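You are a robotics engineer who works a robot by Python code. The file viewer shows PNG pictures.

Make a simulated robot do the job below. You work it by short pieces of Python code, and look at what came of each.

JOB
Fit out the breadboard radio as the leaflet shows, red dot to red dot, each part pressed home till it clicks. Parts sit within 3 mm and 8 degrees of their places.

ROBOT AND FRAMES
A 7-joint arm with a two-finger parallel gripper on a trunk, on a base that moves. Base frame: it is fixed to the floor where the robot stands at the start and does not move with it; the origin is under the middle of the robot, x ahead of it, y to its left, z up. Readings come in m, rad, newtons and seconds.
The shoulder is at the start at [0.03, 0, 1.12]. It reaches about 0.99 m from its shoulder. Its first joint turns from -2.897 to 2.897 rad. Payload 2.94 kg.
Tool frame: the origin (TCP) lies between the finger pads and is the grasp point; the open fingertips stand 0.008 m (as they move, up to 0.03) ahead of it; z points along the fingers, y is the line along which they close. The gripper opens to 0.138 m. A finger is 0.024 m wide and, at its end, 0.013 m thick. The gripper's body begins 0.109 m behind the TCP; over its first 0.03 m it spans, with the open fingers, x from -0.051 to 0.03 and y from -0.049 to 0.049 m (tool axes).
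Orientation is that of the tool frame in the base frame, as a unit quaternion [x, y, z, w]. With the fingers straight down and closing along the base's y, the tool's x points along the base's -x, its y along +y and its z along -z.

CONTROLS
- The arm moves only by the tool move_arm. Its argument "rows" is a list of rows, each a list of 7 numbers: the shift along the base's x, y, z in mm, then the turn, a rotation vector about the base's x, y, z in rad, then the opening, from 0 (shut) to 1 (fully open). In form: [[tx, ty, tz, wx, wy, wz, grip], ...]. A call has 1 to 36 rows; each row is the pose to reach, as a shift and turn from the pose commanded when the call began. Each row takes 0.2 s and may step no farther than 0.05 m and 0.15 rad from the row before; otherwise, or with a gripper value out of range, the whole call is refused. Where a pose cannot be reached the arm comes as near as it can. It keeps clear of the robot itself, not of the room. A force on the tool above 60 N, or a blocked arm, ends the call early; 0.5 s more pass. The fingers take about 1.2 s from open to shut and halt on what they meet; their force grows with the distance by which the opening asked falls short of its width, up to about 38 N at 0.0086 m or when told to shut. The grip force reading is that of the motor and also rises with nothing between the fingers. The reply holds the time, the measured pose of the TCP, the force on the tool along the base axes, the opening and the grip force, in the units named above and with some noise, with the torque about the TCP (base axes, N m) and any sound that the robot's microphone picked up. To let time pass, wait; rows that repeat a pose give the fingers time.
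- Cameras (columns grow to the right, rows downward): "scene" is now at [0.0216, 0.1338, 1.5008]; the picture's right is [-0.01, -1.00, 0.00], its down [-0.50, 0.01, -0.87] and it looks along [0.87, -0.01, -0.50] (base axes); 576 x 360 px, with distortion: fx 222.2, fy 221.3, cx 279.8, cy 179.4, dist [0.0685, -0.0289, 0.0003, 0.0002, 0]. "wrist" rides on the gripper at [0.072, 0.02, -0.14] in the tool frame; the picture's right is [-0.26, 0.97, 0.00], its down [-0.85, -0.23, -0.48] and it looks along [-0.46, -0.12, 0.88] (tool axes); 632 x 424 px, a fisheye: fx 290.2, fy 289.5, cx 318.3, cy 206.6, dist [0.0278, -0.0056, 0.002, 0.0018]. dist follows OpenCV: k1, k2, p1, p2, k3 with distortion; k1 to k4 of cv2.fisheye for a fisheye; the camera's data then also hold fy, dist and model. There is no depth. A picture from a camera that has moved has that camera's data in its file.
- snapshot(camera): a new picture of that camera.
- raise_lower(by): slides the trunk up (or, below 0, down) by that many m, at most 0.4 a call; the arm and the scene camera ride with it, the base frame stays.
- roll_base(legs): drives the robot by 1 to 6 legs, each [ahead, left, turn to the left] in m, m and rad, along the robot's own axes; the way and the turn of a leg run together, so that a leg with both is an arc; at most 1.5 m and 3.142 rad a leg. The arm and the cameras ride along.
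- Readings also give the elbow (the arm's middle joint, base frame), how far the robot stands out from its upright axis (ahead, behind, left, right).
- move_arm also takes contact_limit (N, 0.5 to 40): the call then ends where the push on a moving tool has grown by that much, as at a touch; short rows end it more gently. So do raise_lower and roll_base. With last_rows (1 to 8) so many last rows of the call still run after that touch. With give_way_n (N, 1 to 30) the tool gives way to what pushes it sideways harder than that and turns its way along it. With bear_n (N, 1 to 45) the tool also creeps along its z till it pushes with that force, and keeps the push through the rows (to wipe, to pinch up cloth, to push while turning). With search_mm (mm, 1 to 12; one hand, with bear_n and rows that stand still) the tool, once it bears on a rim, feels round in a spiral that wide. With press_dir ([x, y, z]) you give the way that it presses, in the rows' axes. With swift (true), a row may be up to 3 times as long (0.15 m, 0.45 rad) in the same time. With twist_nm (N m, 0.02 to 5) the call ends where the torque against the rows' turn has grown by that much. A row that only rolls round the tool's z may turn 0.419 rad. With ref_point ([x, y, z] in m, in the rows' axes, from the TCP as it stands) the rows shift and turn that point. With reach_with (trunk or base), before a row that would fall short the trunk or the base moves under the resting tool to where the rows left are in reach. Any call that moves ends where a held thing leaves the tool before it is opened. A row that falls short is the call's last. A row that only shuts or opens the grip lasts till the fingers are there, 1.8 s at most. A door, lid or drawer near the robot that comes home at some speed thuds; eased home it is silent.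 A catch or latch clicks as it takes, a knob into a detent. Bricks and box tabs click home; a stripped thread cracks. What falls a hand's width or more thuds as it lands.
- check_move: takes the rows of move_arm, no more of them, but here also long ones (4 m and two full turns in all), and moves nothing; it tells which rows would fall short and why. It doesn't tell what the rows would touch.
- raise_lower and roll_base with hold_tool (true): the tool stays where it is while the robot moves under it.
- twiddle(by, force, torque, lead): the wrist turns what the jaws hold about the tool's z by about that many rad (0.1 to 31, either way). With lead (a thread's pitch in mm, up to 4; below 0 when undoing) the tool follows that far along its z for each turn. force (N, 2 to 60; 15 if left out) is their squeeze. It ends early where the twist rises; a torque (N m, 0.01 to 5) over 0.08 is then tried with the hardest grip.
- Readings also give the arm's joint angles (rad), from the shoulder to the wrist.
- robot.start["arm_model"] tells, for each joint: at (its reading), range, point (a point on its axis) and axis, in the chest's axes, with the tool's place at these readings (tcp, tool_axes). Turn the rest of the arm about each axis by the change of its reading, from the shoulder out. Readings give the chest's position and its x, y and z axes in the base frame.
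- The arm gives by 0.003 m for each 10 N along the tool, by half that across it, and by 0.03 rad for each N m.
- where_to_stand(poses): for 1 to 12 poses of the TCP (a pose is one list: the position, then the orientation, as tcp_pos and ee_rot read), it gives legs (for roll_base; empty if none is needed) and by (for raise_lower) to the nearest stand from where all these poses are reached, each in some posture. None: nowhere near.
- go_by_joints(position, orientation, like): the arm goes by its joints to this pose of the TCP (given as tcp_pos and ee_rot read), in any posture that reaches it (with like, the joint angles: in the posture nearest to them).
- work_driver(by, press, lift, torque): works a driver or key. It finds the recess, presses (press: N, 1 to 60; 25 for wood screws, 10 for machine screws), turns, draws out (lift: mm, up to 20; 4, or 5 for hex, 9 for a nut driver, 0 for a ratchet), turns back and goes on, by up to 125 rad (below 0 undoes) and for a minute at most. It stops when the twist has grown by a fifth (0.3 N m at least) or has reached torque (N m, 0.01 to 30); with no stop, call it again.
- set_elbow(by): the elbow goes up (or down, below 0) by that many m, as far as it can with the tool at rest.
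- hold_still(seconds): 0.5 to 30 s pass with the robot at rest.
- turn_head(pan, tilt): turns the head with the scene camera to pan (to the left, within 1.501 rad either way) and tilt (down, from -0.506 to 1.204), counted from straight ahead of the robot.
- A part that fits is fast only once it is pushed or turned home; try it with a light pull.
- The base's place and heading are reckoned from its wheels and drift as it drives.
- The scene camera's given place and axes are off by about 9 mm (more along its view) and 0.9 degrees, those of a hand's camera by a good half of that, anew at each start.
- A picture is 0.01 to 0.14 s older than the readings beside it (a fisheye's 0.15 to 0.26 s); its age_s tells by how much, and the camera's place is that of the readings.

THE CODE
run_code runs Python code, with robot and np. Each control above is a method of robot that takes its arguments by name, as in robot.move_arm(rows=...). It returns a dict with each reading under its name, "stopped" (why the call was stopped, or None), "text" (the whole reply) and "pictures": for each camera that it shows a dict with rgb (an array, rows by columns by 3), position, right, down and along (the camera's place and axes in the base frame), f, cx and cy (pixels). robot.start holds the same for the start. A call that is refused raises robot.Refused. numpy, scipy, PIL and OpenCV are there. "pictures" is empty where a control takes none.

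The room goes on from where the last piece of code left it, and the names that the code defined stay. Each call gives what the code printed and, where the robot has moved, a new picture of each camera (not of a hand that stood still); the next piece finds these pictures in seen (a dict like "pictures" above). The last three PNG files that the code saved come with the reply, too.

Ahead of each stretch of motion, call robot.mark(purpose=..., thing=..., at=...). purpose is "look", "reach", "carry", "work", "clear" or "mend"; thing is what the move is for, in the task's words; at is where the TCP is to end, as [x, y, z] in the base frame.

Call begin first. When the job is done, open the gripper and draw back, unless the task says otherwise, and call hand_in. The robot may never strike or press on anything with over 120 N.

Request:
begin()

```text
The code runs in /workdir/runs/start0.
time_s: 0.0
tcp_pos: [0.3383, -0.3162, 1.0036]
ee_rot: [0.0, 1.0, 0.0, -0.001]
contact_force: [0.4, 1.0, 0.0]
torque: [-0.02, 0.02, 0.0]
gripper_width: 0.1379
gripper_force: 0.1
joint angles: [1.154, 0.321, 0.419, 1.899, -0.159, 0.955, -0.661]
elbow: [0.1009, -0.1256, 1.4555]
trunk travel left (down, up): [-0.34, 0.113]
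robot x, y, heading: [0.0013, 0.0019, -0.002]
stands out: [0.39, 0.283, 0.283, 0.41]
chest position: [-0.0006, 0.0005, 1.1207]
chest axes: [[1.0, 0.0, 0.0], [0.0, 1.0, 0.0], [0.0, 0.0, 1.0]]
head pan, tilt: [-0.012, 0.52]
at 0 s; pictures: scene, wrist
```

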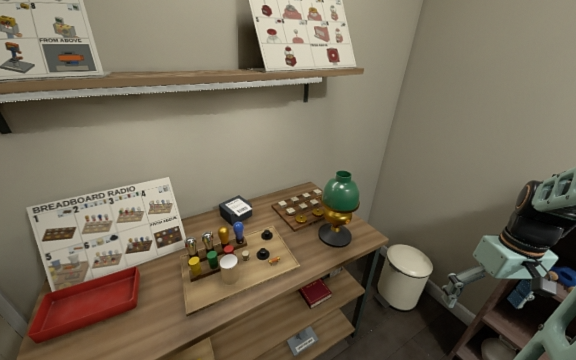

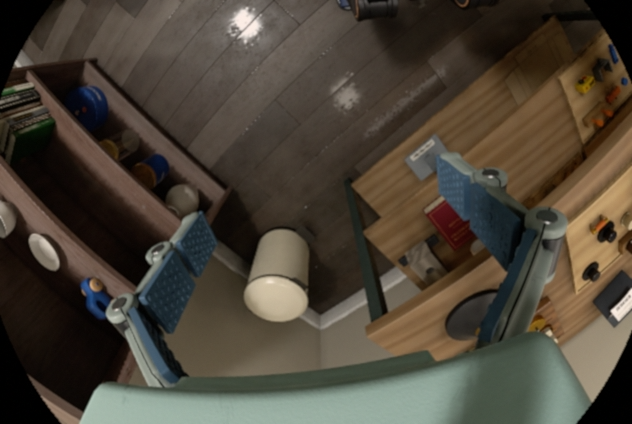

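```python
from PIL import Image
import cv2
print(robot.start.keys())
print(robot.start['text'])
p=robot.start['pictures']['scene']
print({k:v for k,v in p.items() if k!='rgb'})
print({k:v for k,v in robot.start['pictures']['wrist'].items() if k!='rgb'})
def crop(p,box,s,name):
    im=Image.fromarray(p['rgb'] if isinstance(p,dict) else p).crop(box)
    im=im.resize((int(im.width*s),int(im.height*s)),Image.BICUBIC); im.save(name)
crop(p,(15,160,205,300),6,'a.png')
crop(p,(170,160,400,330),6,'b.png')
print(robot.start['arm_model'])
```

```text
dict_keys(['stopped', 'text', 'time_s', 'tcp_pos', 'ee_rot', 'contact_force', 'torque', 'gripper_width', 'gripper_force', 'joint angles', 'elbow', 'trunk travel left (down, up)', 'robot x, y, heading', 'stands out', 'chest position', 'chest axes', 'head pan, tilt', 'pictures', 'arm_model'])
time_s: 0.0
tcp_pos: [0.3383, -0.3162, 1.0036]
ee_rot: [0.0, 1.0, 0.0, -0.001]
contact_force: [0.4, 1.0, 0.0]
torque: [-0.02, 0.02, 0.0]
gripper_width: 0.1379
gripper_force: 0.1
joint angles: [1.154, 0.321, 0.419, 1.899, -0.159, 0.955, -0.661]
elbow: [0.1009, -0.1256, 1.4555]
trunk travel left (down, up): [-0.34, 0.113]
robot x, y, heading: [0.0013, 0.0019, -0.002]
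stands out: [0.39, 0.283, 0.283, 0.41]
chest position: [-0.0006, 0.0005, 1.1207]
chest axes: [[1.0, 0.0, 0.0], [0.0, 1.0, 0.0], [0.0, 0.0, 1.0]]
head pan, tilt: [-0.012, 0.52]
{'position': array([0.0216, 0.1338, 1.5008]), 'right': array([-0.0119, -0.9999,  0.    ]), 'down': array([-0.4968,  0.0059, -0.8678]), 'along': array([ 0.8678, -0.0103, -0.4968]), 'f': 222.2, 'cx': 279.8, 'cy': 179.4, 'fy': 221.3, 'dist': array([ 0.0685, -0.0289,  0.0003,  0.0002,  0.    ]), 'model': 'radial', 'age_s': 0.028}
{'position': array([ 0.2665, -0.2953,  1.1457]), 'right': array([2.607e-01, 9.655e-01, 1.000e-04]), 'down': array([ 0.8497, -0.2295,  0.4748]), 'along': array([ 0.4584, -0.1237, -0.8801]), 'f': 290.2, 'cx': 318.3, 'cy': 206.6, 'fy': 289.5, 'dist': array([ 0.0278, -0.0056,  0.002 ,  0.0018]), 'model': 'fisheye', 'age_s': 0.189}
{'at': [1.15401, 0.32097, 0.41958, 1.89874, -0.15848, 0.95417, -0.66183], 'range': [[-2.86234, 2.86234], [-1.46608, 2.05949], [-2.56563, 2.56563], [0.03491, 2.56563], [-2.86234, 2.86234], [-2.00713, 2.00713], [-3.00197, 3.00197]], 'point': [[0.03, 0.0, -0.14], [0.03, 0.0, 0.0], [0.0438, -0.0312, 0.1025], [0.1007, -0.1253, 0.3317], [0.1849, -0.1977, 0.2945], [0.3381, -0.317, 0.1568], [0.3381, -0.317, 0.0868]], 'axis': [[0.0, 0.0, -1.0], [0.9144, 0.4048, 0.0], [0.1278, -0.2885, 0.9489], [0.6786, 0.7232, 0.1285], [0.6436, -0.5011, -0.5784], [0.6142, 0.7891, -0.0002], [-0.0003, 0.0, -1.0]], 'slides': [False, False, False, False, False, False, False], 'tcp': [0.338, -0.317, -0.1152], 'tool_axes': [[-1.0, -0.0003, 0.0003], [-0.0003, 1.0, 0.0], [-0.0003, 0.0, -1.0]]}
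at 0 s; pictures: a.png, b.png
```

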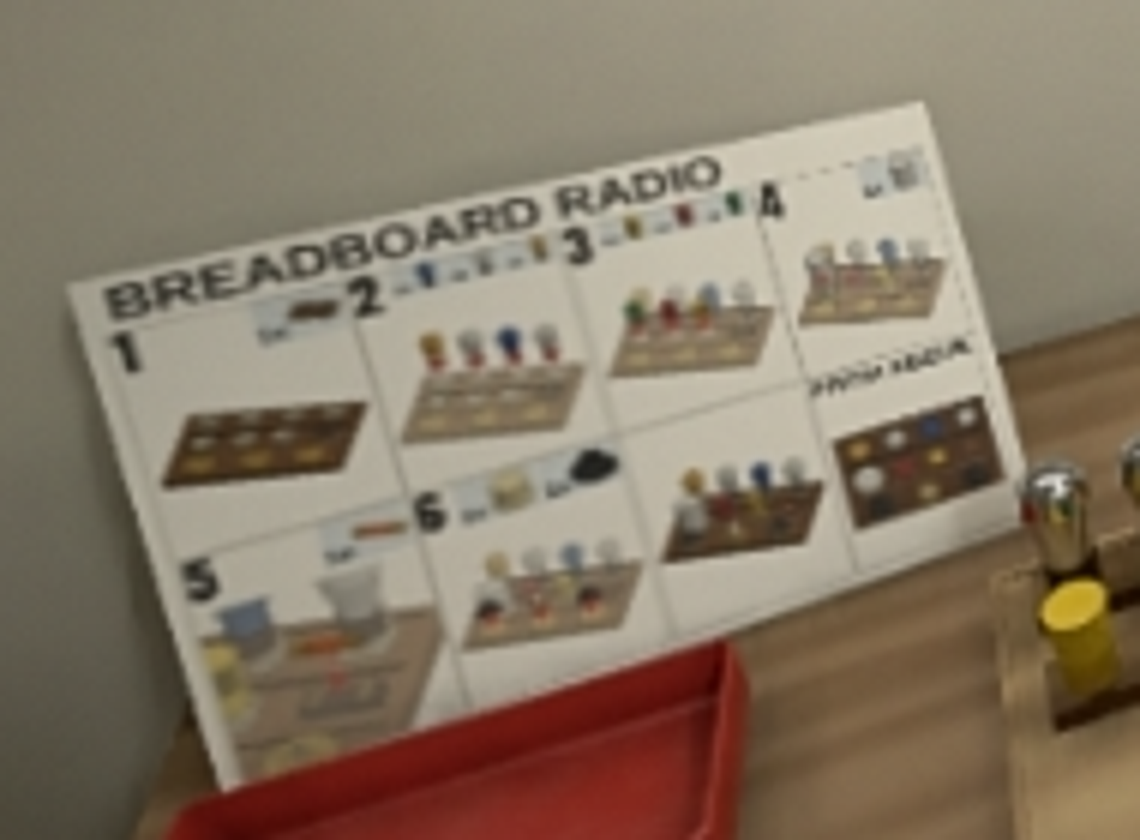

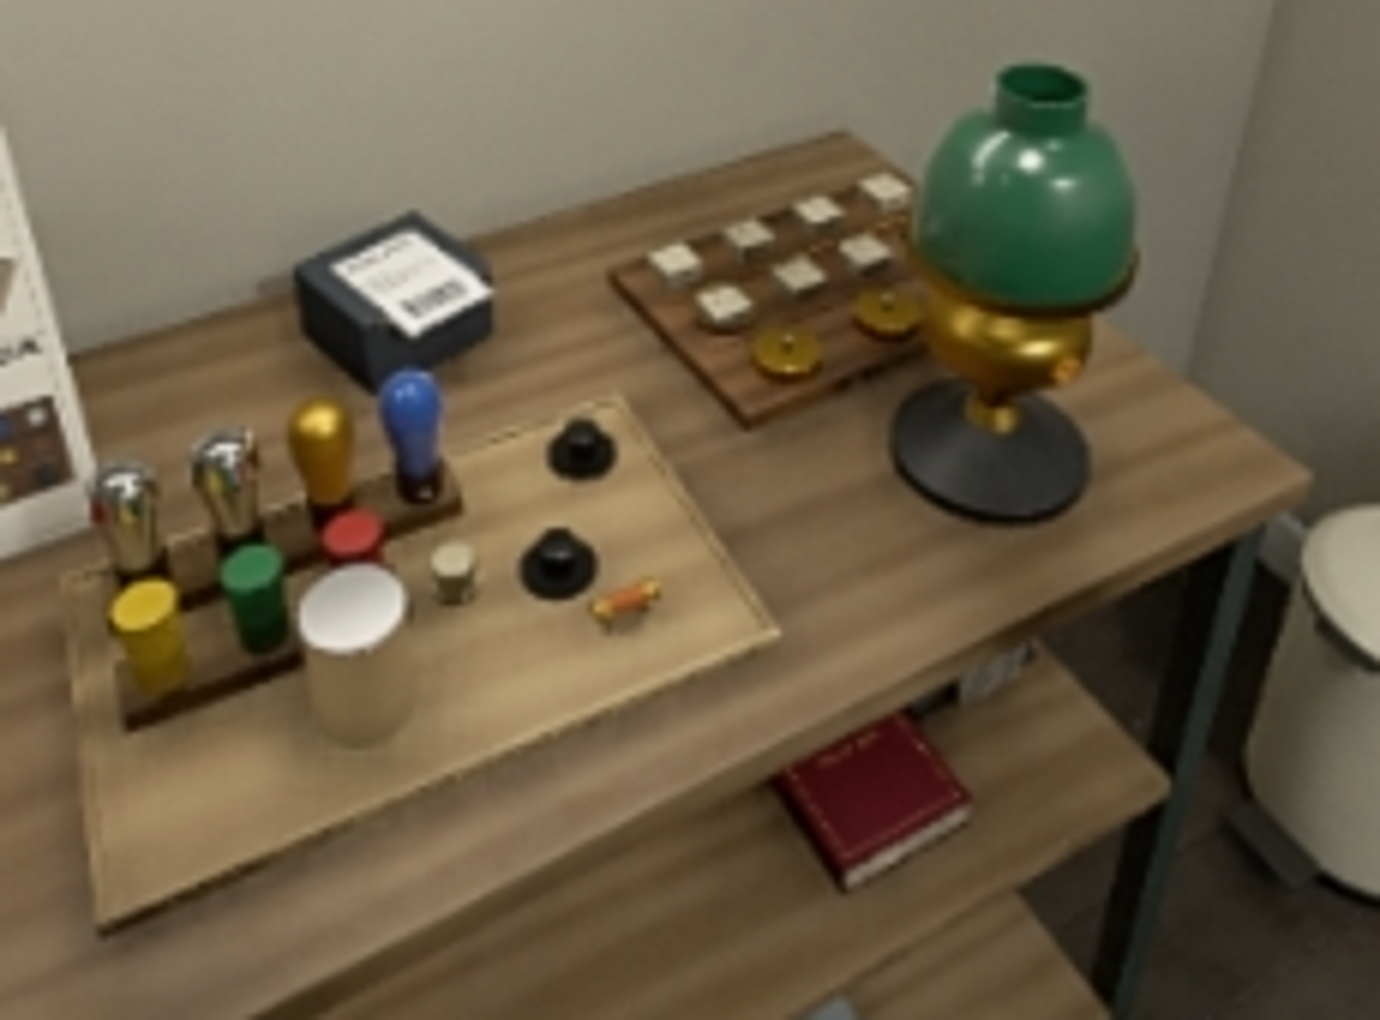

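```python
from scipy.spatial.transform import Rotation as Rot
def Kof(p): return np.array([[p['f'],0,p['cx']],[0,p['fy'],p['cy']],[0,0,1.]])
def Rof(p): 
    M=np.array([p['right'],p['down'],p['along']]).T
    u,s,vt=np.linalg.svd(M); return u@vt
def ray(p,uv):
    uv=np.array(uv,float).reshape(-1,1,2)
    if p['model']=='fisheye':
        x=(uv[:,0,0]-p['cx'])/p['f']; y=(uv[:,0,1]-p['cy'])/p['fy']
        td=np.hypot(x,y); th=td.copy(); k=p['dist']
        for i in range(30):
            th=td/(1+k[0]*th**2+k[1]*th**4+k[2]*th**6+k[3]*th**8)
        s=np.sin(th)/np.maximum(td,1e-9)
        d=np.c_[x*s,y*s,np.cos(th)]
    else:
        n=cv2.undistortPointsIter(uv,Kof(p),np.array(p['dist']),None,None,(3,100,1e-9))[:,0]
        d=np.c_[n,np.ones(len(n))]; d/=np.linalg.norm(d,axis=1)[:,None]
    d=d@Rof(p).T
    return d[0] if len(d)==1 else d
def proj(p,X):
    X=np.array(X,float).reshape(-1,3); c=(X-p['position'])@Rof(p)
    if p['model']=='fisheye':
        r=np.hypot(c[:,0],c[:,1]); th=np.arctan2(r,c[:,2]); k=p['dist']
        td=th*(1+k[0]*th**2+k[1]*th**4+k[2]*th**6+k[3]*th**8); s=td/np.maximum(r,1e-12)
        uv=np.c_[c[:,0]*s*p['f']+p['cx'],c[:,1]*s*p['fy']+p['cy']]
    else:
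        uv=cv2.projectPoints(c,np.zeros(3),np.zeros(3),Kof(p),np.array(p['dist']))[0][:,0]
    return uv[0] if len(uv)==1 else uv
def onz(p,uv,z):
    d=np.atleast_2d(ray(p,uv)); X=p['position']+d*((z-p['position'][2])/d[:,2])[:,None]
    return X[0] if len(X)==1 else X
def tri(obs):
    A=np.zeros((3,3));b=np.zeros(3)
    for p,uv in obs:
        d=ray(p,uv);M=np.eye(3)-np.outer(d,d);A+=M;b+=M@p['position']
    X=np.linalg.solve(A,b)
    return X,[np.round(proj(p,X)-uv,1) for p,uv in obs]
np.set_printoptions(precision=4,suppress=True,linewidth=160)
s0=robot.start['pictures']['scene'];w0=robot.start['pictures']['wrist']
print('table corner',tri([(s0,(388.3,238.5)),(w0,(366,332))]))
print('knob1',tri([(s0,(266.7,234)),(w0,(592,271))]))
print('knob2',tri([(s0,(263,253)),(w0,(606,232))]))
def avg(cam,n=6):
    ps=[robot.snapshot(camera=cam)['pictures'][cam] for i in range(n)]
    p=dict(ps[-1]); p['rgb']=np.clip(np.mean([q['rgb'].astype(float) for q in ps],0)+.5,0,255).astype(np.uint8)
    for k in ['position','right','down','along']: p[k]=np.mean([q[k] for q in ps],0)
    return p
import time
t=time.time()
s0=avg('scene',10); print(time.time()-t)
crop(s0,(15,160,205,300),6,'a.png')
crop(w0,(340,150,632,400),4,'b.png')
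crop(s0,(0,0,576,360),2.5,'c.png')
```

```text
table corner (array([ 0.7092, -0.3249,  0.8205]), [array([ 0., -0.]), array([ 0. , -0.1])])
knob1 (array([0.7284, 0.1804, 0.8319]), [array([ 0.1, -0.6]), array([-0.1, -1.2])])
knob2 (array([0.6317, 0.191 , 0.8269]), [array([ 0.1, -0.8]), array([-0.2, -1.4])])
2.7490029335021973
at 0 s; pictures: a.png, b.png, c.png
```

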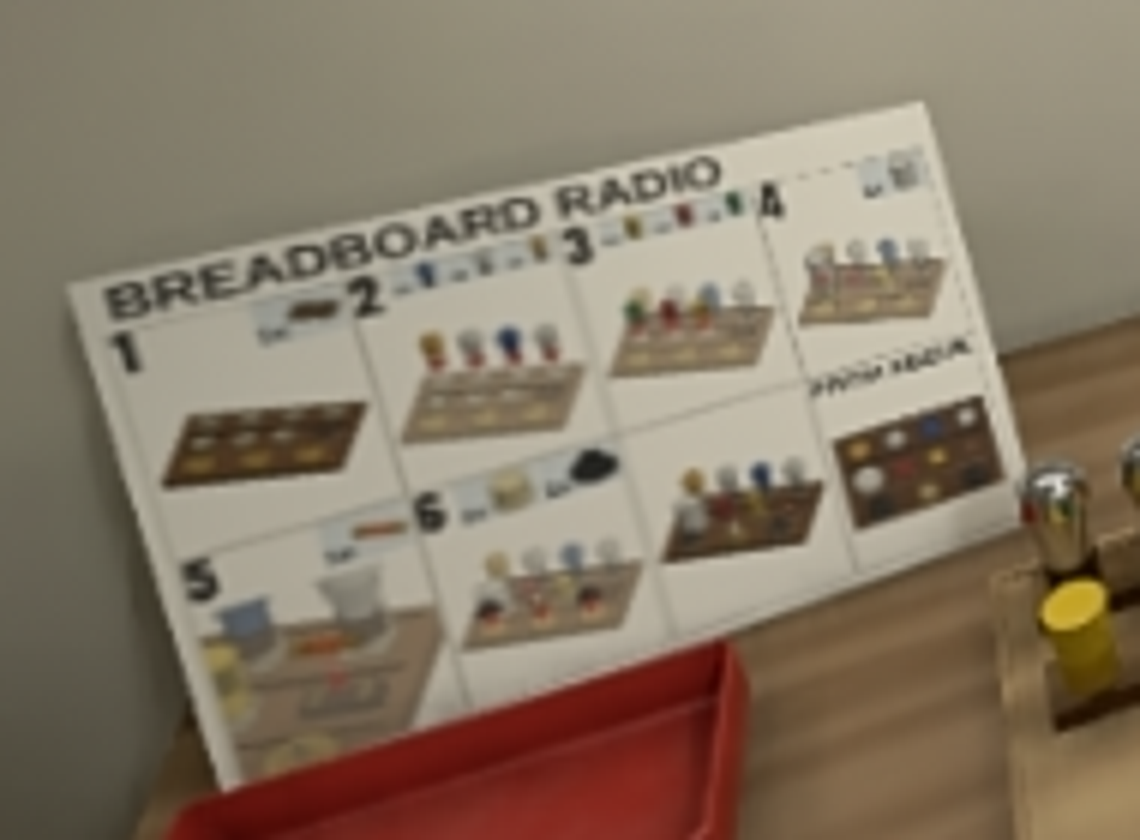

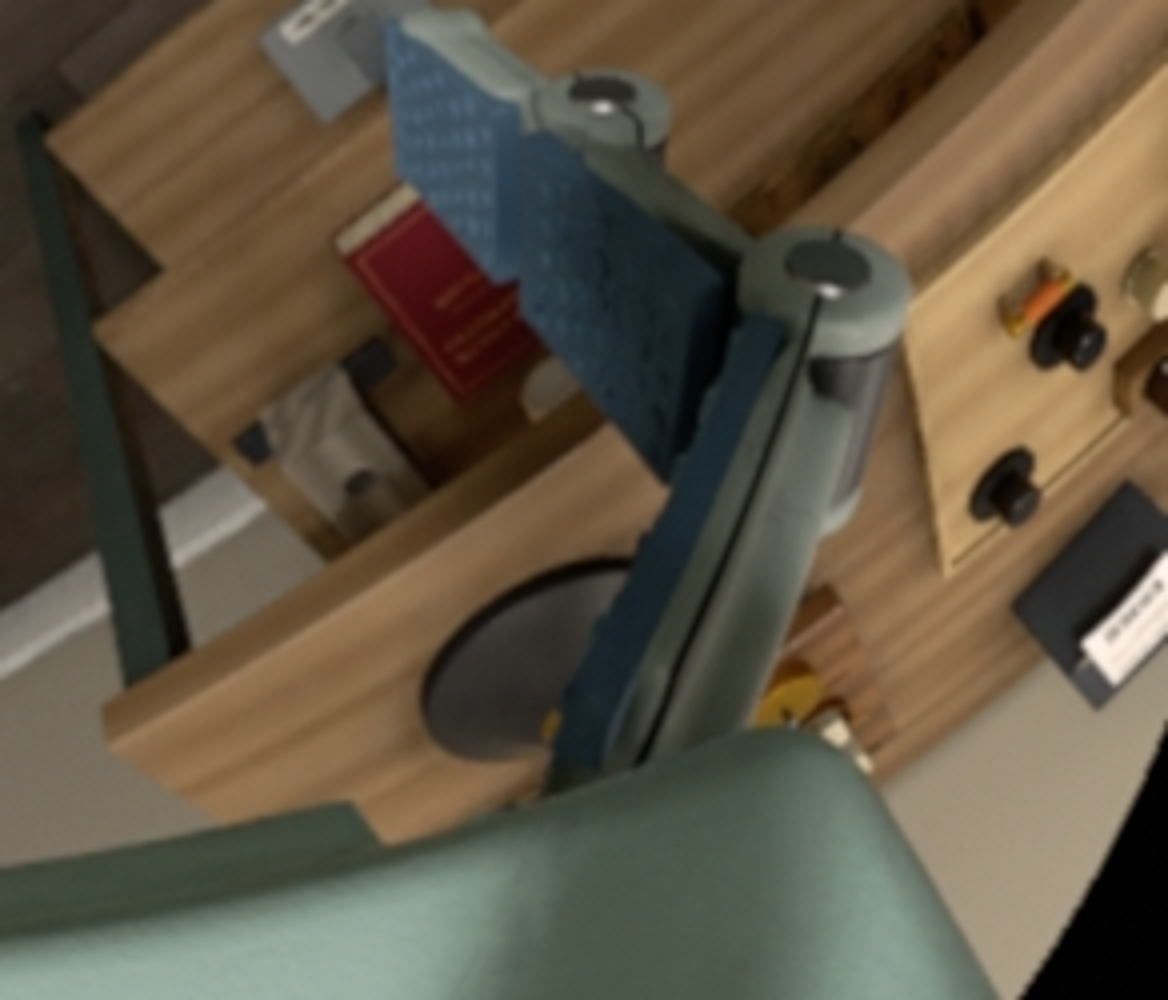

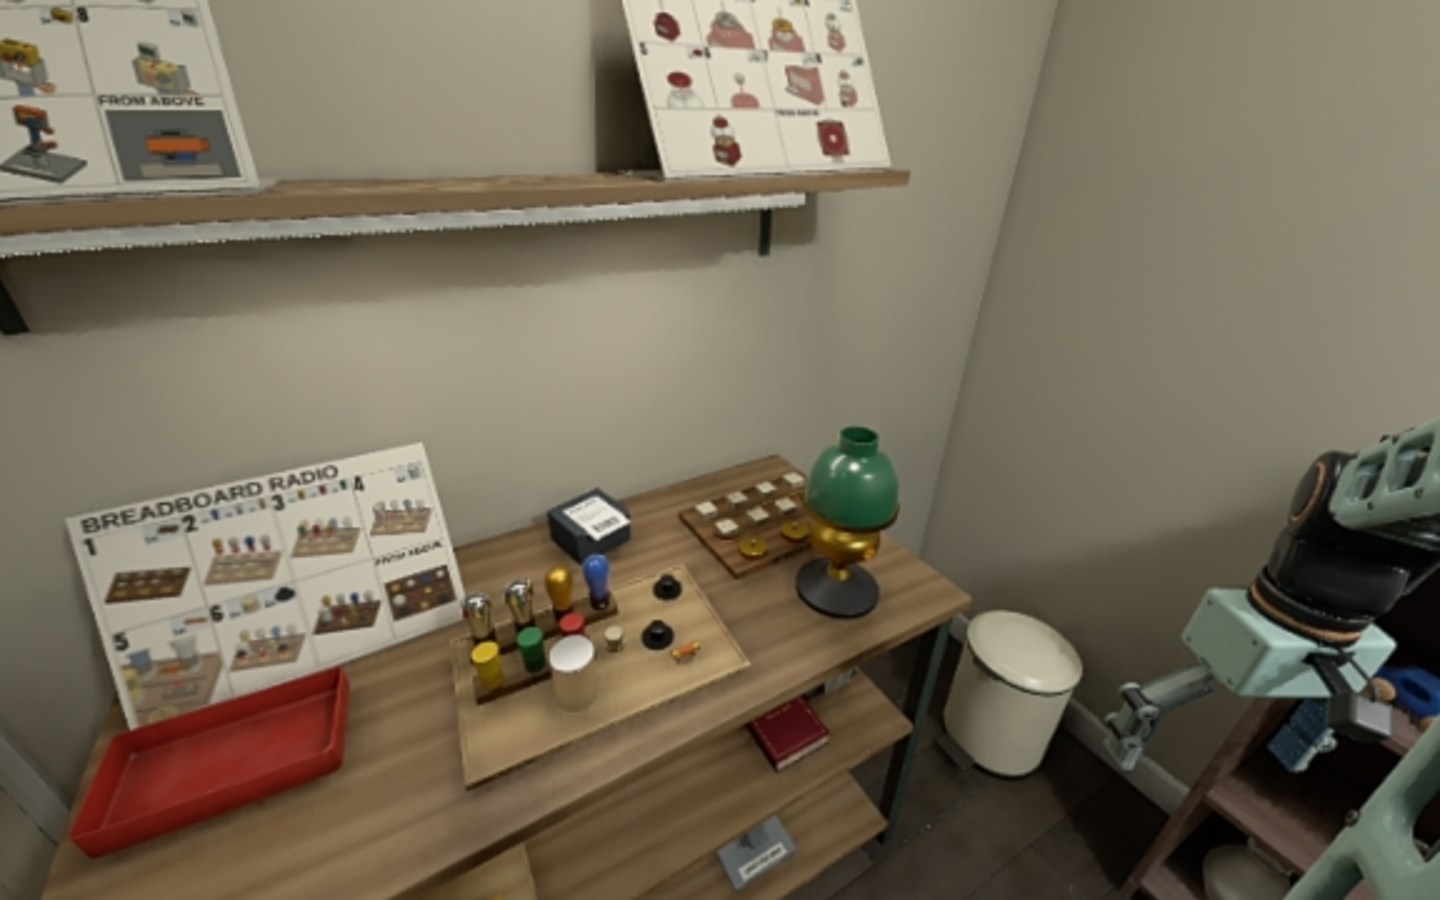

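```python
ZT=0.815
for n,uv in dict(frontR=(970,600),front2=(400,895),backR=(778,455),back2=(460,545),backL=(113,705),trayFL=(468,787),trayFR=(749,664),trayBR=(683,565),trayBL=(449,640),bFL=(737,579),bBL=(679,515),lamp=(838,587),box=(590,540),leafBR=(466,620),leafBL=(132,738)).items():
    print(n,onz(s0,np.array(uv)/2.5-.3,ZT))
# lamp top
L=onz(s0,np.array((838,587))/2.5,ZT)
for z in (1.0,1.05,1.08,1.1): print(z,proj(s0,[L[0],L[1],z])*2.5)
def ortho(p,c,z,half,res,yaw=0):
    # picture: up = direction yaw, right = direction yaw-90
    hx,hy=half if hasattr(half,'__len__') else (half,half)
    nx=int(round(2*hx/res));ny=int(round(2*hy/res))
    a,b=np.meshgrid((np.arange(nx)-nx/2)*res,(ny/2-np.arange(ny))*res)
    f=np.array([np.cos(yaw),np.sin(yaw)]);r=np.array([np.sin(yaw),-np.cos(yaw)])
    X=np.c_[c[0]+a.ravel()*r[0]+b.ravel()*f[0],c[1]+a.ravel()*r[1]+b.ravel()*f[1],np.full(a.size,z)]
    uv=proj(p,X).astype(np.float32)
    return cv2.remap(p['rgb'],uv[:,0].reshape(ny,nx),uv[:,1].reshape(ny,nx),cv2.INTER_CUBIC)
Image.fromarray(ortho(s0,(0.7,0.35),ZT,(0.8,0.5),0.00125)).save('a.png')
```

```text
frontR [ 0.7076 -0.323   0.815 ]
front2 [0.3079 0.4357 0.815 ]
backR [ 1.1889 -0.0696  0.815 ]
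back2 [0.8594 0.5778 0.815 ]
backL [0.5342 0.9179 0.815 ]
trayFL [0.413  0.4048 0.815 ]
trayFR [0.5799 0.0554 0.815 ]
trayBR [0.7951 0.1559 0.815 ]
trayBL [0.6332 0.5118 0.815 ]
bFL [0.7579 0.0605 0.815 ]
bBL [0.9468 0.1665 0.815 ]
lamp [ 0.7373 -0.1119  0.815 ]
box [0.869 0.336 0.815]
leafBR [0.6727 0.5004 0.815 ]
leafBL [0.4856 0.8521 0.815 ]
1.0 [852.2187 498.6491]
1.05 [856.6787 471.5827]
1.08 [859.5075 454.5717]
1.1 [861.4621 442.8866]
at 0 s; pictures: a.png
```

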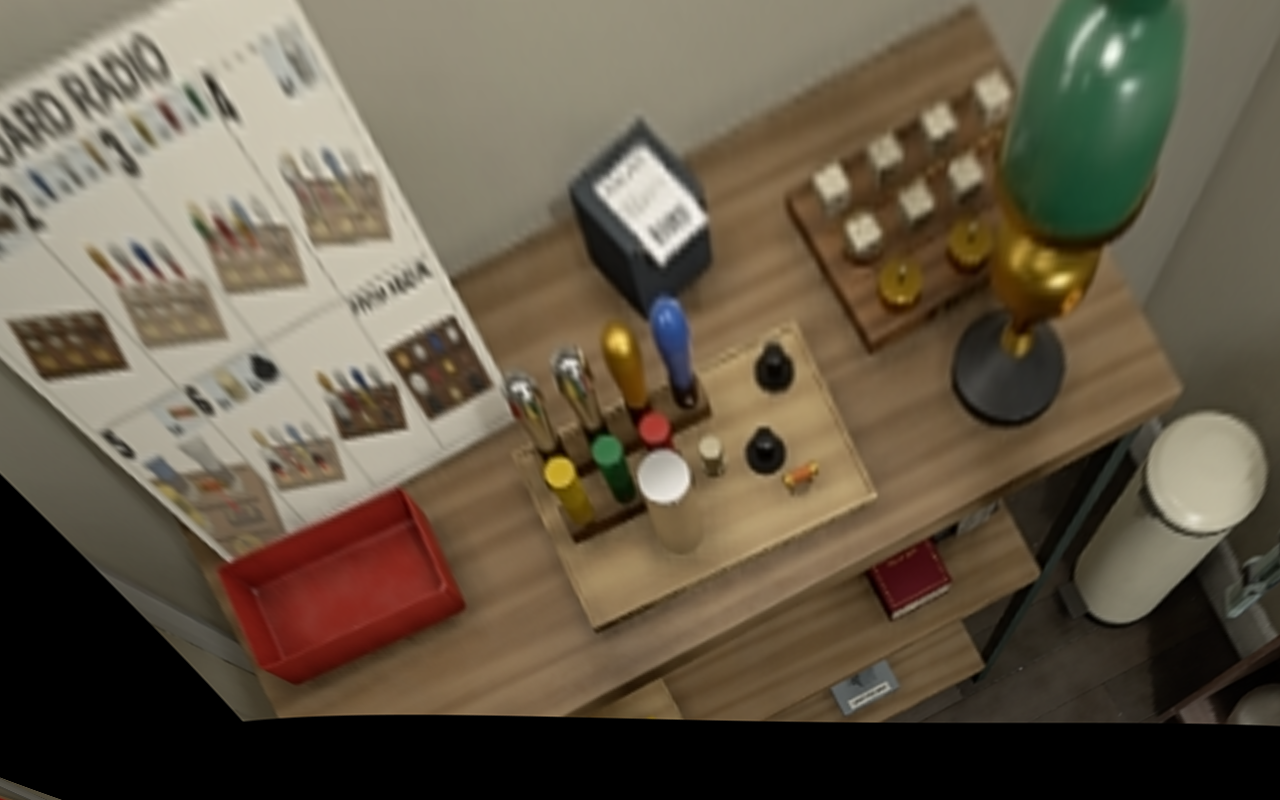

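```python
YAW=np.radians(27.3)
U=np.array([np.cos(YAW),np.sin(YAW),0]);V=np.array([-np.sin(YAW),np.cos(YAW),0]);Z=np.array([0,0,1.])
def uvz(X): X=np.array(X); return np.array([X@U,X@V,X[2]])
def xyz(u,v,z): return u*U+v*V+z*Z
def c6(a,b): return (170+(a+.5)/6-.5,160+(b+.5)/6-.5)
for n,(a,b,z) in dict(s1=(676,260,.85),s2=(748,234,.85),s3=(818,210,.85),s4=(884,189,.85),c1=(723,300,.85),c2=(798,272,.85),c3=(866,247,.85),k1=(787,350,.84),k2=(887,310,.84),v1=(127,490,.91),v2=(224,458,.91),v3=(320,425,.91),v4=(411,398,.91),y=(145,603,.89),g=(252,566,.89),r=(353,531,.89),can=(354,607,.91),ck=(452,560,.85),bk1=(581,432,.85),bk2=(559,543,.85),res=(625,598,.83)).items():
    print(n,uvz(onz(s0,c6(a,b),z)))
# lower shelves / leg
for n,a,b in [('mid shelf corner',(365,290.5),(363,232)),('low shelf corner',(354.5,329),(352,185)),('leg foot',(354,336),(347,180)),('tray FR',(299.5,265.3),(566,228)),('tray BR',(273,226),(576,293.5))]:
    X,e=tri([(s0,a),(w0,b)]);print(n,uvz(X),e)
for uv in [(908,178),(260,195),(0,215),(765,255)]:
    d=ray(s0,np.array(uv)/2.5); 
    print([uvz(s0['position']+d*(u-s0['position']@U)/(d@U)) for u in (.8,.85,.9,1.04)])
crop(w0,(280,0,560,80),4,'a.png')
for uv in [(375,18),(465,8),(345,8)]: print(onz(w0,uv,0.03))
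```

```text
s1 [ 0.8702 -0.3243  0.85  ]
s2 [ 0.8746 -0.3966  0.85  ]
s3 [ 0.8776 -0.4699  0.85  ]
s4 [ 0.8784 -0.5413  0.85  ]
c1 [ 0.8054 -0.3315  0.85  ]
c2 [ 0.809  -0.4044  0.85  ]
c3 [ 0.8121 -0.4741  0.85  ]
k1 [ 0.74 -0.35  0.84]
k2 [ 0.7446 -0.447   0.84  ]
v1 [0.7477 0.1138 0.91  ]
v2 [0.7471 0.0581 0.91  ]
v3 [ 0.7477 -0.001   0.91  ]
v4 [ 0.7446 -0.0596  0.91  ]
y [0.6761 0.1187 0.89  ]
g [0.6738 0.0608 0.89  ]
r [0.6717 0.0024 0.89  ]
can [0.5999 0.0208 0.91  ]
ck [ 0.6585 -0.0515  0.85  ]
bk1 [ 0.7229 -0.1692  0.85  ]
bk2 [ 0.6395 -0.1152  0.85  ]
res [ 0.5975 -0.1402  0.83  ]
mid shelf corner [ 0.5011 -0.5853  0.4813] [array([-0.2, -1.5]), array([-0.5, -2.3])]
low shelf corner [ 0.5053 -0.5869  0.1446] [array([-0.7, -2.6]), array([-1.1, -2.9])]
leg foot [ 0.5107 -0.6065  0.0497] [array([-0.9, -3.1]), array([-1.3, -3.3])]
tray FR [ 0.5366 -0.2147  0.8287] [array([ 0.1, -1.5]), array([-0.5, -2.9])]
tray BR [ 0.768  -0.2233  0.8291] [array([ 0.3, -1.2]), array([-0.1, -2.3])]
[array([ 0.8   , -0.6456,  1.4282]), array([ 0.85  , -0.6981,  1.4232]), array([ 0.9   , -0.7505,  1.4181]), array([ 1.04  , -0.8973,  1.404 ])]
[array([0.8   , 0.1988, 1.4394]), array([0.85  , 0.205 , 1.4352]), array([0.9   , 0.2112, 1.4309]), array([1.04  , 0.2287, 1.419 ])]
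[array([0.8   , 0.381 , 1.4335]), array([0.85  , 0.3999, 1.4288]), array([0.9   , 0.4188, 1.4241]), array([1.04  , 0.4717, 1.411 ])]
[array([ 0.8   , -0.3835,  1.3377]), array([ 0.85  , -0.4177,  1.3264]), array([ 0.9   , -0.4519,  1.315 ]), array([ 1.04  , -0.5478,  1.2833])]
[ 0.1499 -0.051   0.03  ]
[0.1563 0.3178 0.03  ]
[ 0.0901 -0.1485  0.03  ]
at 0 s; pictures: a.png
```

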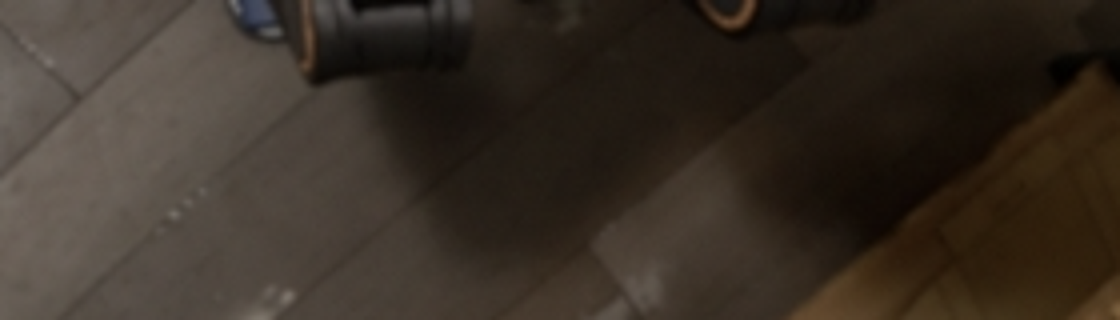

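```python
from scipy.optimize import least_squares
def leaf_pts(x):
    u0,v0,yaw,lean,W,H=x
    f=Rot.from_euler('z',YAW+yaw).apply([1,0,0]);l=np.cross(Z,f);up=np.cos(lean)*Z+np.sin(lean)*f
    BR=xyz(u0,v0,.822)
    return np.array([BR+W*l+H*up,BR+H*up,BR,BR+W*l])
ob=np.array([(15+67/6,160+283/6),(15+922/6,160+100/6),(15+1030/6,160+530/6),(15+228/6,160+815/6)])-.42
r=least_squares(lambda x:((proj(s0,leaf_pts(x))-ob)*np.array([1,1,1,.3])[:,None]).ravel(),[.83,.13,0,.3,.4,.28]);print(r.x,r.fun)
LF=leaf_pts(r.x);print([uvz(a) for a in LF])
R0=Rot.from_quat([0,1,0,0])
def ori(yaw,pitch=0):  # yaw from the table's forward (rad); pitch leans the fingers forward
    return Rot.from_euler('z',YAW+yaw)*Rot.from_euler('y',-pitch)*R0
Rt0=Rot.from_quat(robot.start['ee_rot'])
CAM_T=np.array([0.072,0.02,-0.14]);CAM_R=Rt0.inv().as_matrix()@Rof(w0)
print(Rt0.inv().apply(w0['position']-np.array(robot.start['tcp_pos'])),CAM_R.T)
def fakecam(P,R):
    q=dict(w0);M=R.as_matrix()@CAM_R;q['position']=P+R.apply(CAM_T);q['right'],q['down'],q['along']=M.T;return q
PL=xyz(.77,.31,1.07);RL=ori(0.0,np.radians(58))*Rot.from_euler('z',np.radians(-15))
q=fakecam(PL,RL);im=w0['rgb'].copy()
for a in np.linspace(0,1,5):
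    pts=[LF[0]*(1-a)*(1-b)+LF[1]*a*(1-b)+LF[2]*a*b+LF[3]*(1-a)*b for b in np.linspace(0,1,20)]
    cv2.polylines(im,[proj(q,pts).astype(np.int32)],False,(255,255,0))
for b in (0,.12,.56,1):
    pts=[LF[0]*(1-a)*(1-b)+LF[1]*a*(1-b)+LF[2]*a*b+LF[3]*(1-a)*b for a in np.linspace(0,1,20)]
    cv2.polylines(im,[proj(q,pts).astype(np.int32)],False,(255,255,0))
Image.fromarray(im).save('a.png');print(uvz(q['position']))
```

```text
[0.8176 0.1334 0.0064 0.5274 0.3975 0.2903] [-0.0545 -0.3438 -0.4793  0.5839  0.5993 -0.09   -0.1155 -0.1431]
[array([0.9611, 0.5319, 1.0728]), array([0.9637, 0.1344, 1.0728]), array([0.8176, 0.1334, 0.822 ]), array([0.815 , 0.5309, 0.822 ])]
[ 0.0721  0.0209 -0.142 ] [[-0.2607  0.9654 -0.0006]
 [-0.8487 -0.2295 -0.4765]
 [-0.4602 -0.1237  0.8792]]
[0.6117 0.3107 1.0808]
at 0 s; pictures: a.png
```

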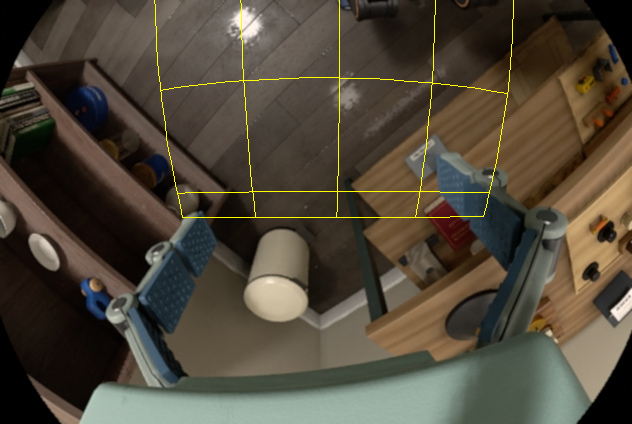

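```python
def showleaf(q):
    im=w0['rgb'].copy()
    for a in np.linspace(0,1,5):
        pts=[LF[0]*(1-a)*(1-b)+LF[1]*a*(1-b)+LF[2]*a*b+LF[3]*(1-a)*b for b in np.linspace(0,1,20)]
        cv2.polylines(im,[proj(q,pts).astype(np.int32)],False,(255,255,0))
    for b in (0,.12,.56,1):
        pts=[LF[0]*(1-a)*(1-b)+LF[1]*a*(1-b)+LF[2]*a*b+LF[3]*(1-a)*b for a in np.linspace(0,1,20)]
        cv2.polylines(im,[proj(q,pts).astype(np.int32)],False,(255,255,0))
    Image.fromarray(im).save('a.png')
RL=ori(0.0,np.radians(42))*Rot.from_euler('z',np.radians(-15))
PL=xyz(.675,.305,1.065)-RL.apply(CAM_T);print(uvz(PL))
showleaf(fakecam(PL,RL))
from scipy.spatial.transform import Slerp
class S: pass
st=S(); st.P=np.array(robot.start['tcp_pos']); st.R=Rot.from_quat(robot.start['ee_rot']); st.g=1.0; st.last=robot.start
def meas(r=None):
    r=r or st.last
    return np.array(r['tcp_pos']),Rot.from_quat(r['ee_rot'])
def resync():
    st.P,st.R=meas()
def path_rows(wps,step=.04,rstep=.13,blend=.04,ease=True):
    # wps: list of (P,R,g); R or g may be None (then spread along the way); corners are rounded
    Ps=[st.P]+[np.array(w[0],float) for w in wps]
    L=np.r_[0,np.cumsum([max(np.linalg.norm(b-a),1e-5) for a,b in zip(Ps,Ps[1:])])]
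    kR=[(0,st.R)]+[(L[i+1],w[1]) for i,w in enumerate(wps) if w[1] is not None]
    if kR[-1][0]<L[-1]: kR.append((L[-1],kR[-1][1]))
    kg=[(0,st.g)]+[(L[i+1],w[2]) for i,w in enumerate(wps) if w[2] is not None]
    s=np.linspace(0,L[-1],1500)
    X=np.array([np.interp(s,L,[p[k] for p in Ps]) for k in range(3)]).T
    for i in range(1,len(Ps)-1):
        b=min(blend,(L[i]-L[i-1])/2,(L[i+1]-L[i])/2)
        A=Ps[i]+(Ps[i-1]-Ps[i])*b/(L[i]-L[i-1]);C=Ps[i]+(Ps[i+1]-Ps[i])*b/(L[i+1]-L[i])
        m=abs(s-L[i])<b;t=((s[m]-L[i]+b)/(2*b))[:,None]
        X[m]=(1-t)**2*A+2*t*(1-t)*Ps[i]+t**2*C
    Rs=Slerp([k[0] for k in kR],Rot.concatenate([k[1] for k in kR]))(np.clip(s,0,kR[-1][0]))
    G=np.interp(s,[k[0] for k in kg],[k[1] for k in kg])
    c=np.r_[0,np.cumsum(np.maximum(np.linalg.norm(np.diff(X,axis=0),axis=1)/step,(Rs[1:]*Rs[:-1].inv()).magnitude()/rstep)+1e-9)]
    n=max(1,int(np.ceil(c[-1])))
    w=np.ones(n)
    if ease and n>=2: w=np.r_[.5,np.ones(n-1),.5]
    tt=np.cumsum(w)/w.sum()*c[-1]
    idx=np.clip(np.searchsorted(c,tt-1e-12),0,len(s)-1);idx[-1]=len(s)-1
    return [[float(v) for v in np.r_[(X[i]-st.P)*1000,(Rs[i]*st.R.inv()).as_rotvec(),G[i]]] for i in idx]
def brief(r):
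    P,R=meas(r)
    print('t',r['time_s'],'stop',r['stopped'],'| uvz',uvz(P),'err mm',np.round(uvz(P-st.P)*1000,1),'rot err',np.round((R*st.R.inv()).as_rotvec(),3),'| F',r['contact_force'],'T',r['torque'],'w',r['gripper_width'],'gf',r['gripper_force'])
    print('   q',r['joint angles'],'elbow',uvz(r['elbow']),'chest',uvz(r['chest position']))
    known=('time_s','tcp_pos','ee_rot','contact_force','torque','gripper_','joint angles','elbow','trunk travel','robot x','stands out','chest ','head pan')
    for l in r['text'].split('\n'):
        if not l.startswith(known): print('   >>',l)
def run_rows(rows,**kw):
    r=robot.move_arm(rows=rows,**kw); st.last=r
    if r['stopped'] or any(k in kw for k in('bear_n','give_way_n')): resync()
    else:
        st.P=st.P+np.array(rows[-1][:3])/1000; st.R=Rot.from_rotvec(rows[-1][3:6])*st.R
    st.g=rows[-1][6]
    brief(r); return r
def go(wps,step=.04,rstep=.13,blend=.04,hold=0,**kw):
    rows=path_rows(wps,step,rstep,blend); rows+= [rows[-1]]*hold
    assert len(rows)<=36,len(rows)
    return run_rows(rows,**kw)
def chk(wps,**kw):
    rows=path_rows(wps,**kw); print(len(rows),robot.check_move(rows=rows)['text'])
chk([(PL-Z*.1,RL,1.0)])
```

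```text
[0.8242 0.3043 1.011 ]
27 every row is in reach
at 0 s; pictures: scene, wrist, a.png
```

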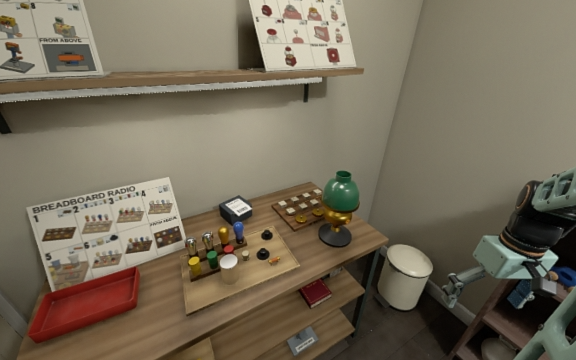

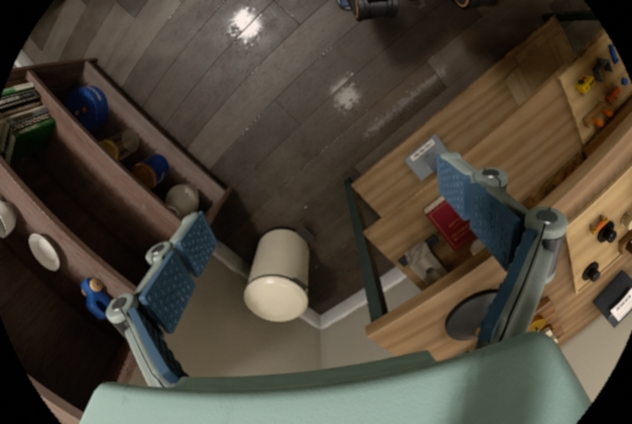

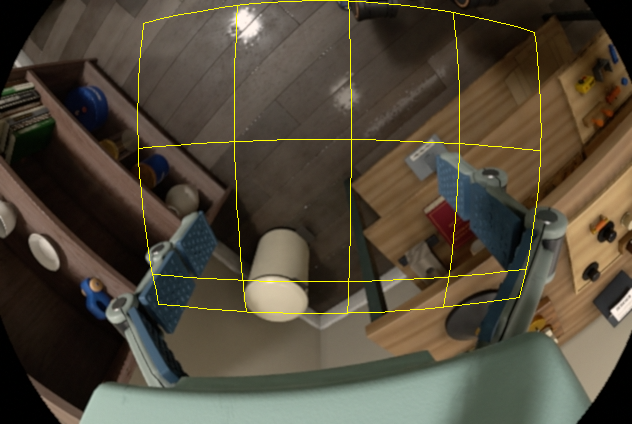

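```python
robot.mark(purpose='look',thing='leaflet',at=list(map(float,PL)))
r=robot.raise_lower(by=0.10); st.last=r; resync(); brief(r)
r=go([(xyz(.52,-.02,1.10),None,None),(PL,RL,1.0)],blend=.2)
wl=avg('wrist',8); s1=avg('scene',6)
def rect(p,TL,TR,BL,W,H):
    a,b=np.meshgrid(np.linspace(0,1,W),np.linspace(0,1,H))
    X=TL+a.reshape(-1,1)*(TR-TL)+b.reshape(-1,1)*(BL-TL)
    uv=proj(p,X).astype(np.float32)
    return cv2.remap(p['rgb'],uv[:,0].reshape(H,W),uv[:,1].reshape(H,W),cv2.INTER_LANCZOS4)
Image.fromarray(rect(wl,LF[0],LF[1],LF[3],1400,1020)).save('a.png')
```

```text
t 1.8 stop None | uvz [ 0.1545 -0.4355  1.1044] err mm [0. 0. 0.] rot err [0. 0. 0.] | F [0.1, 0.0, 0.4] T [-0.01, 0.03, 0.01] w 0.1379 gf 0.0
   q [1.155, 0.321, 0.421, 1.899, -0.161, 0.953, -0.661] elbow [ 0.0295 -0.1541  1.5522] chest [ 0.0008 -0.0003  1.2191]
t 7.6 stop None | uvz [0.8235 0.303  1.0136] err mm [-0.7 -1.3  2.6] rot err [-0.006  0.001 -0.005] | F [-0.4, 0.0, 0.6] T [0.02, 0.01, -0.03] w 0.1379 gf 0.2
   q [-0.805, 1.278, 0.475, 0.674, -1.105, 0.742, 0.73] elbow [0.3585 0.1118 1.295 ] chest [ 0.0006 -0.0005  1.2187]
   >> joints allow a turn about the tool's z of: [2.443, -3.665]
at 8 s; pictures: scene, wrist, a.png
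```

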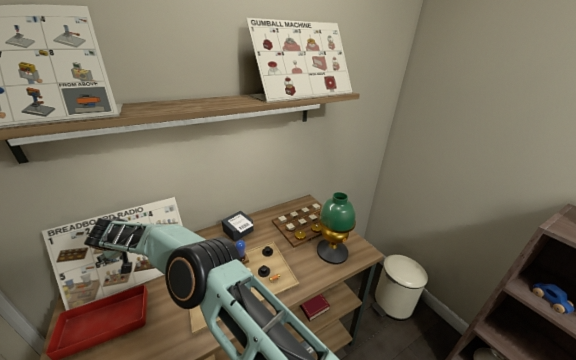

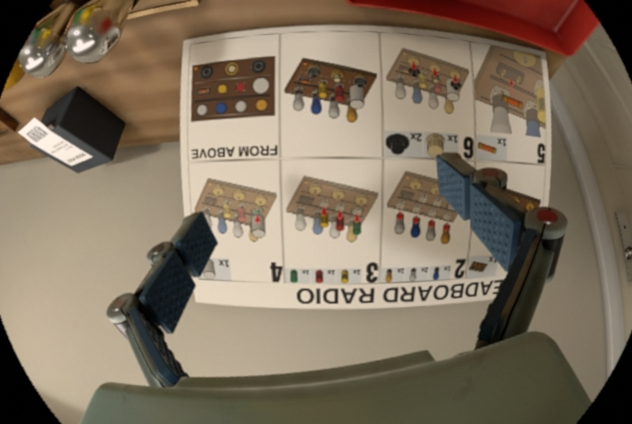

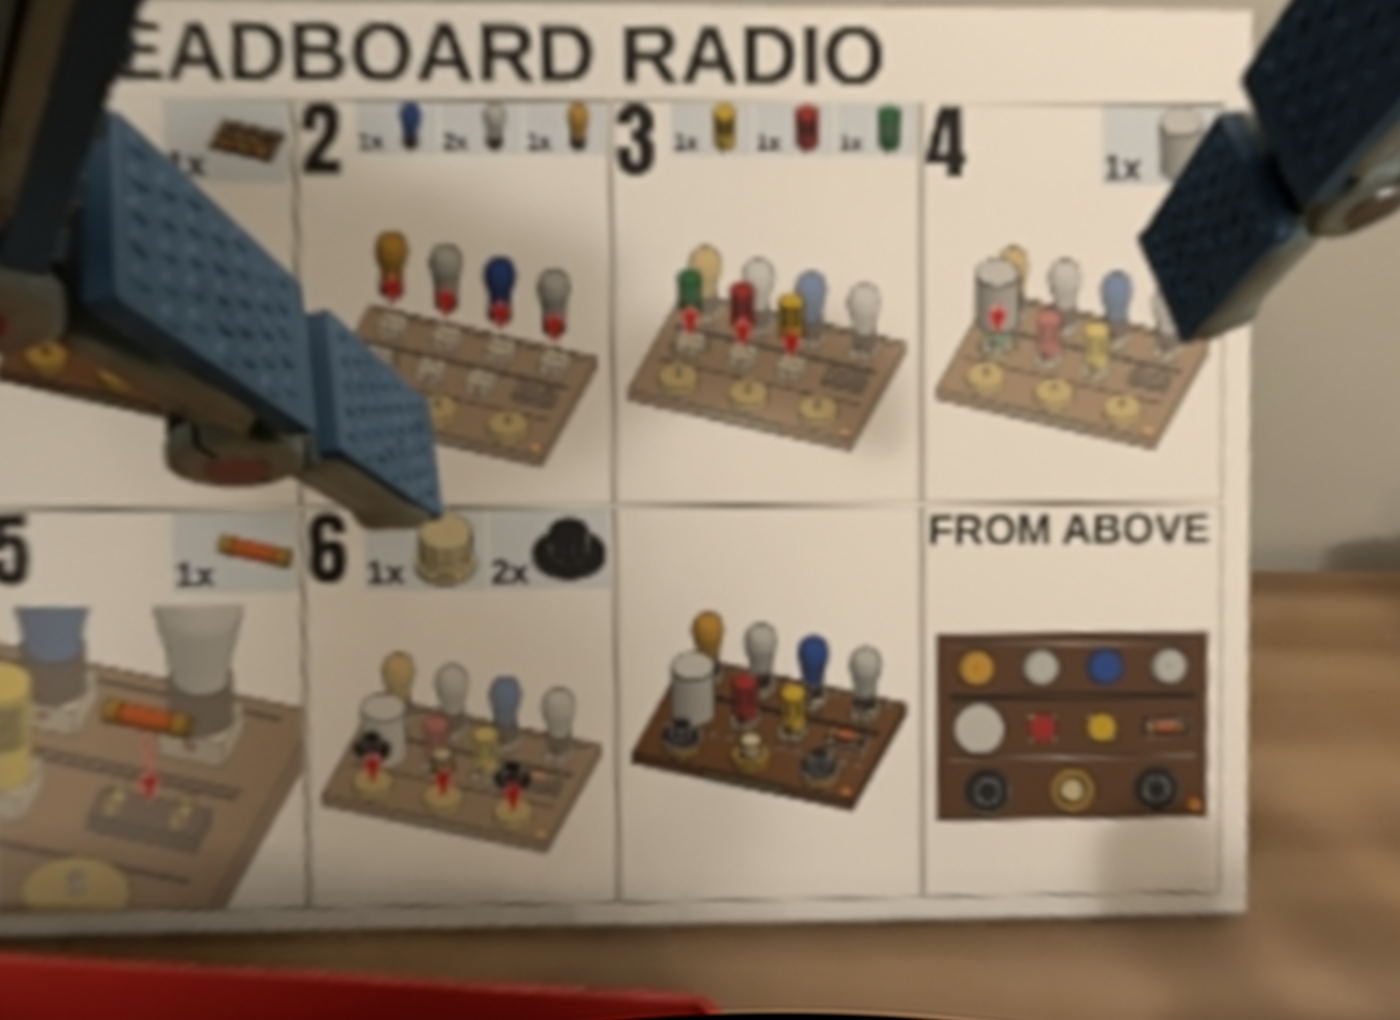

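```python
big=rect(wl,LF[0],LF[1],LF[3],2800,2040)
def sharp(im,s=3,k=1.0):
    f=im.astype(np.float32);return np.clip(f+k*(f-cv2.GaussianBlur(f,(0,0),s)),0,255).astype(np.uint8)
Image.fromarray(sharp(big[1150:1750,1220:2500],8)).save('a.png')
Image.fromarray(sharp(big[1000:1850,0:1280],8)).save('b.png')
crop(s1,(215,175,395,305),7,'c.png')
print('shelf corner',*[uvz(tri([(s0,(363,68)),(s1,(359.5,93))])[0])])
```

```text
shelf corner [ 0.8662 -0.7137  1.4338]
at 8 s; pictures: a.png, b.png, c.png
```

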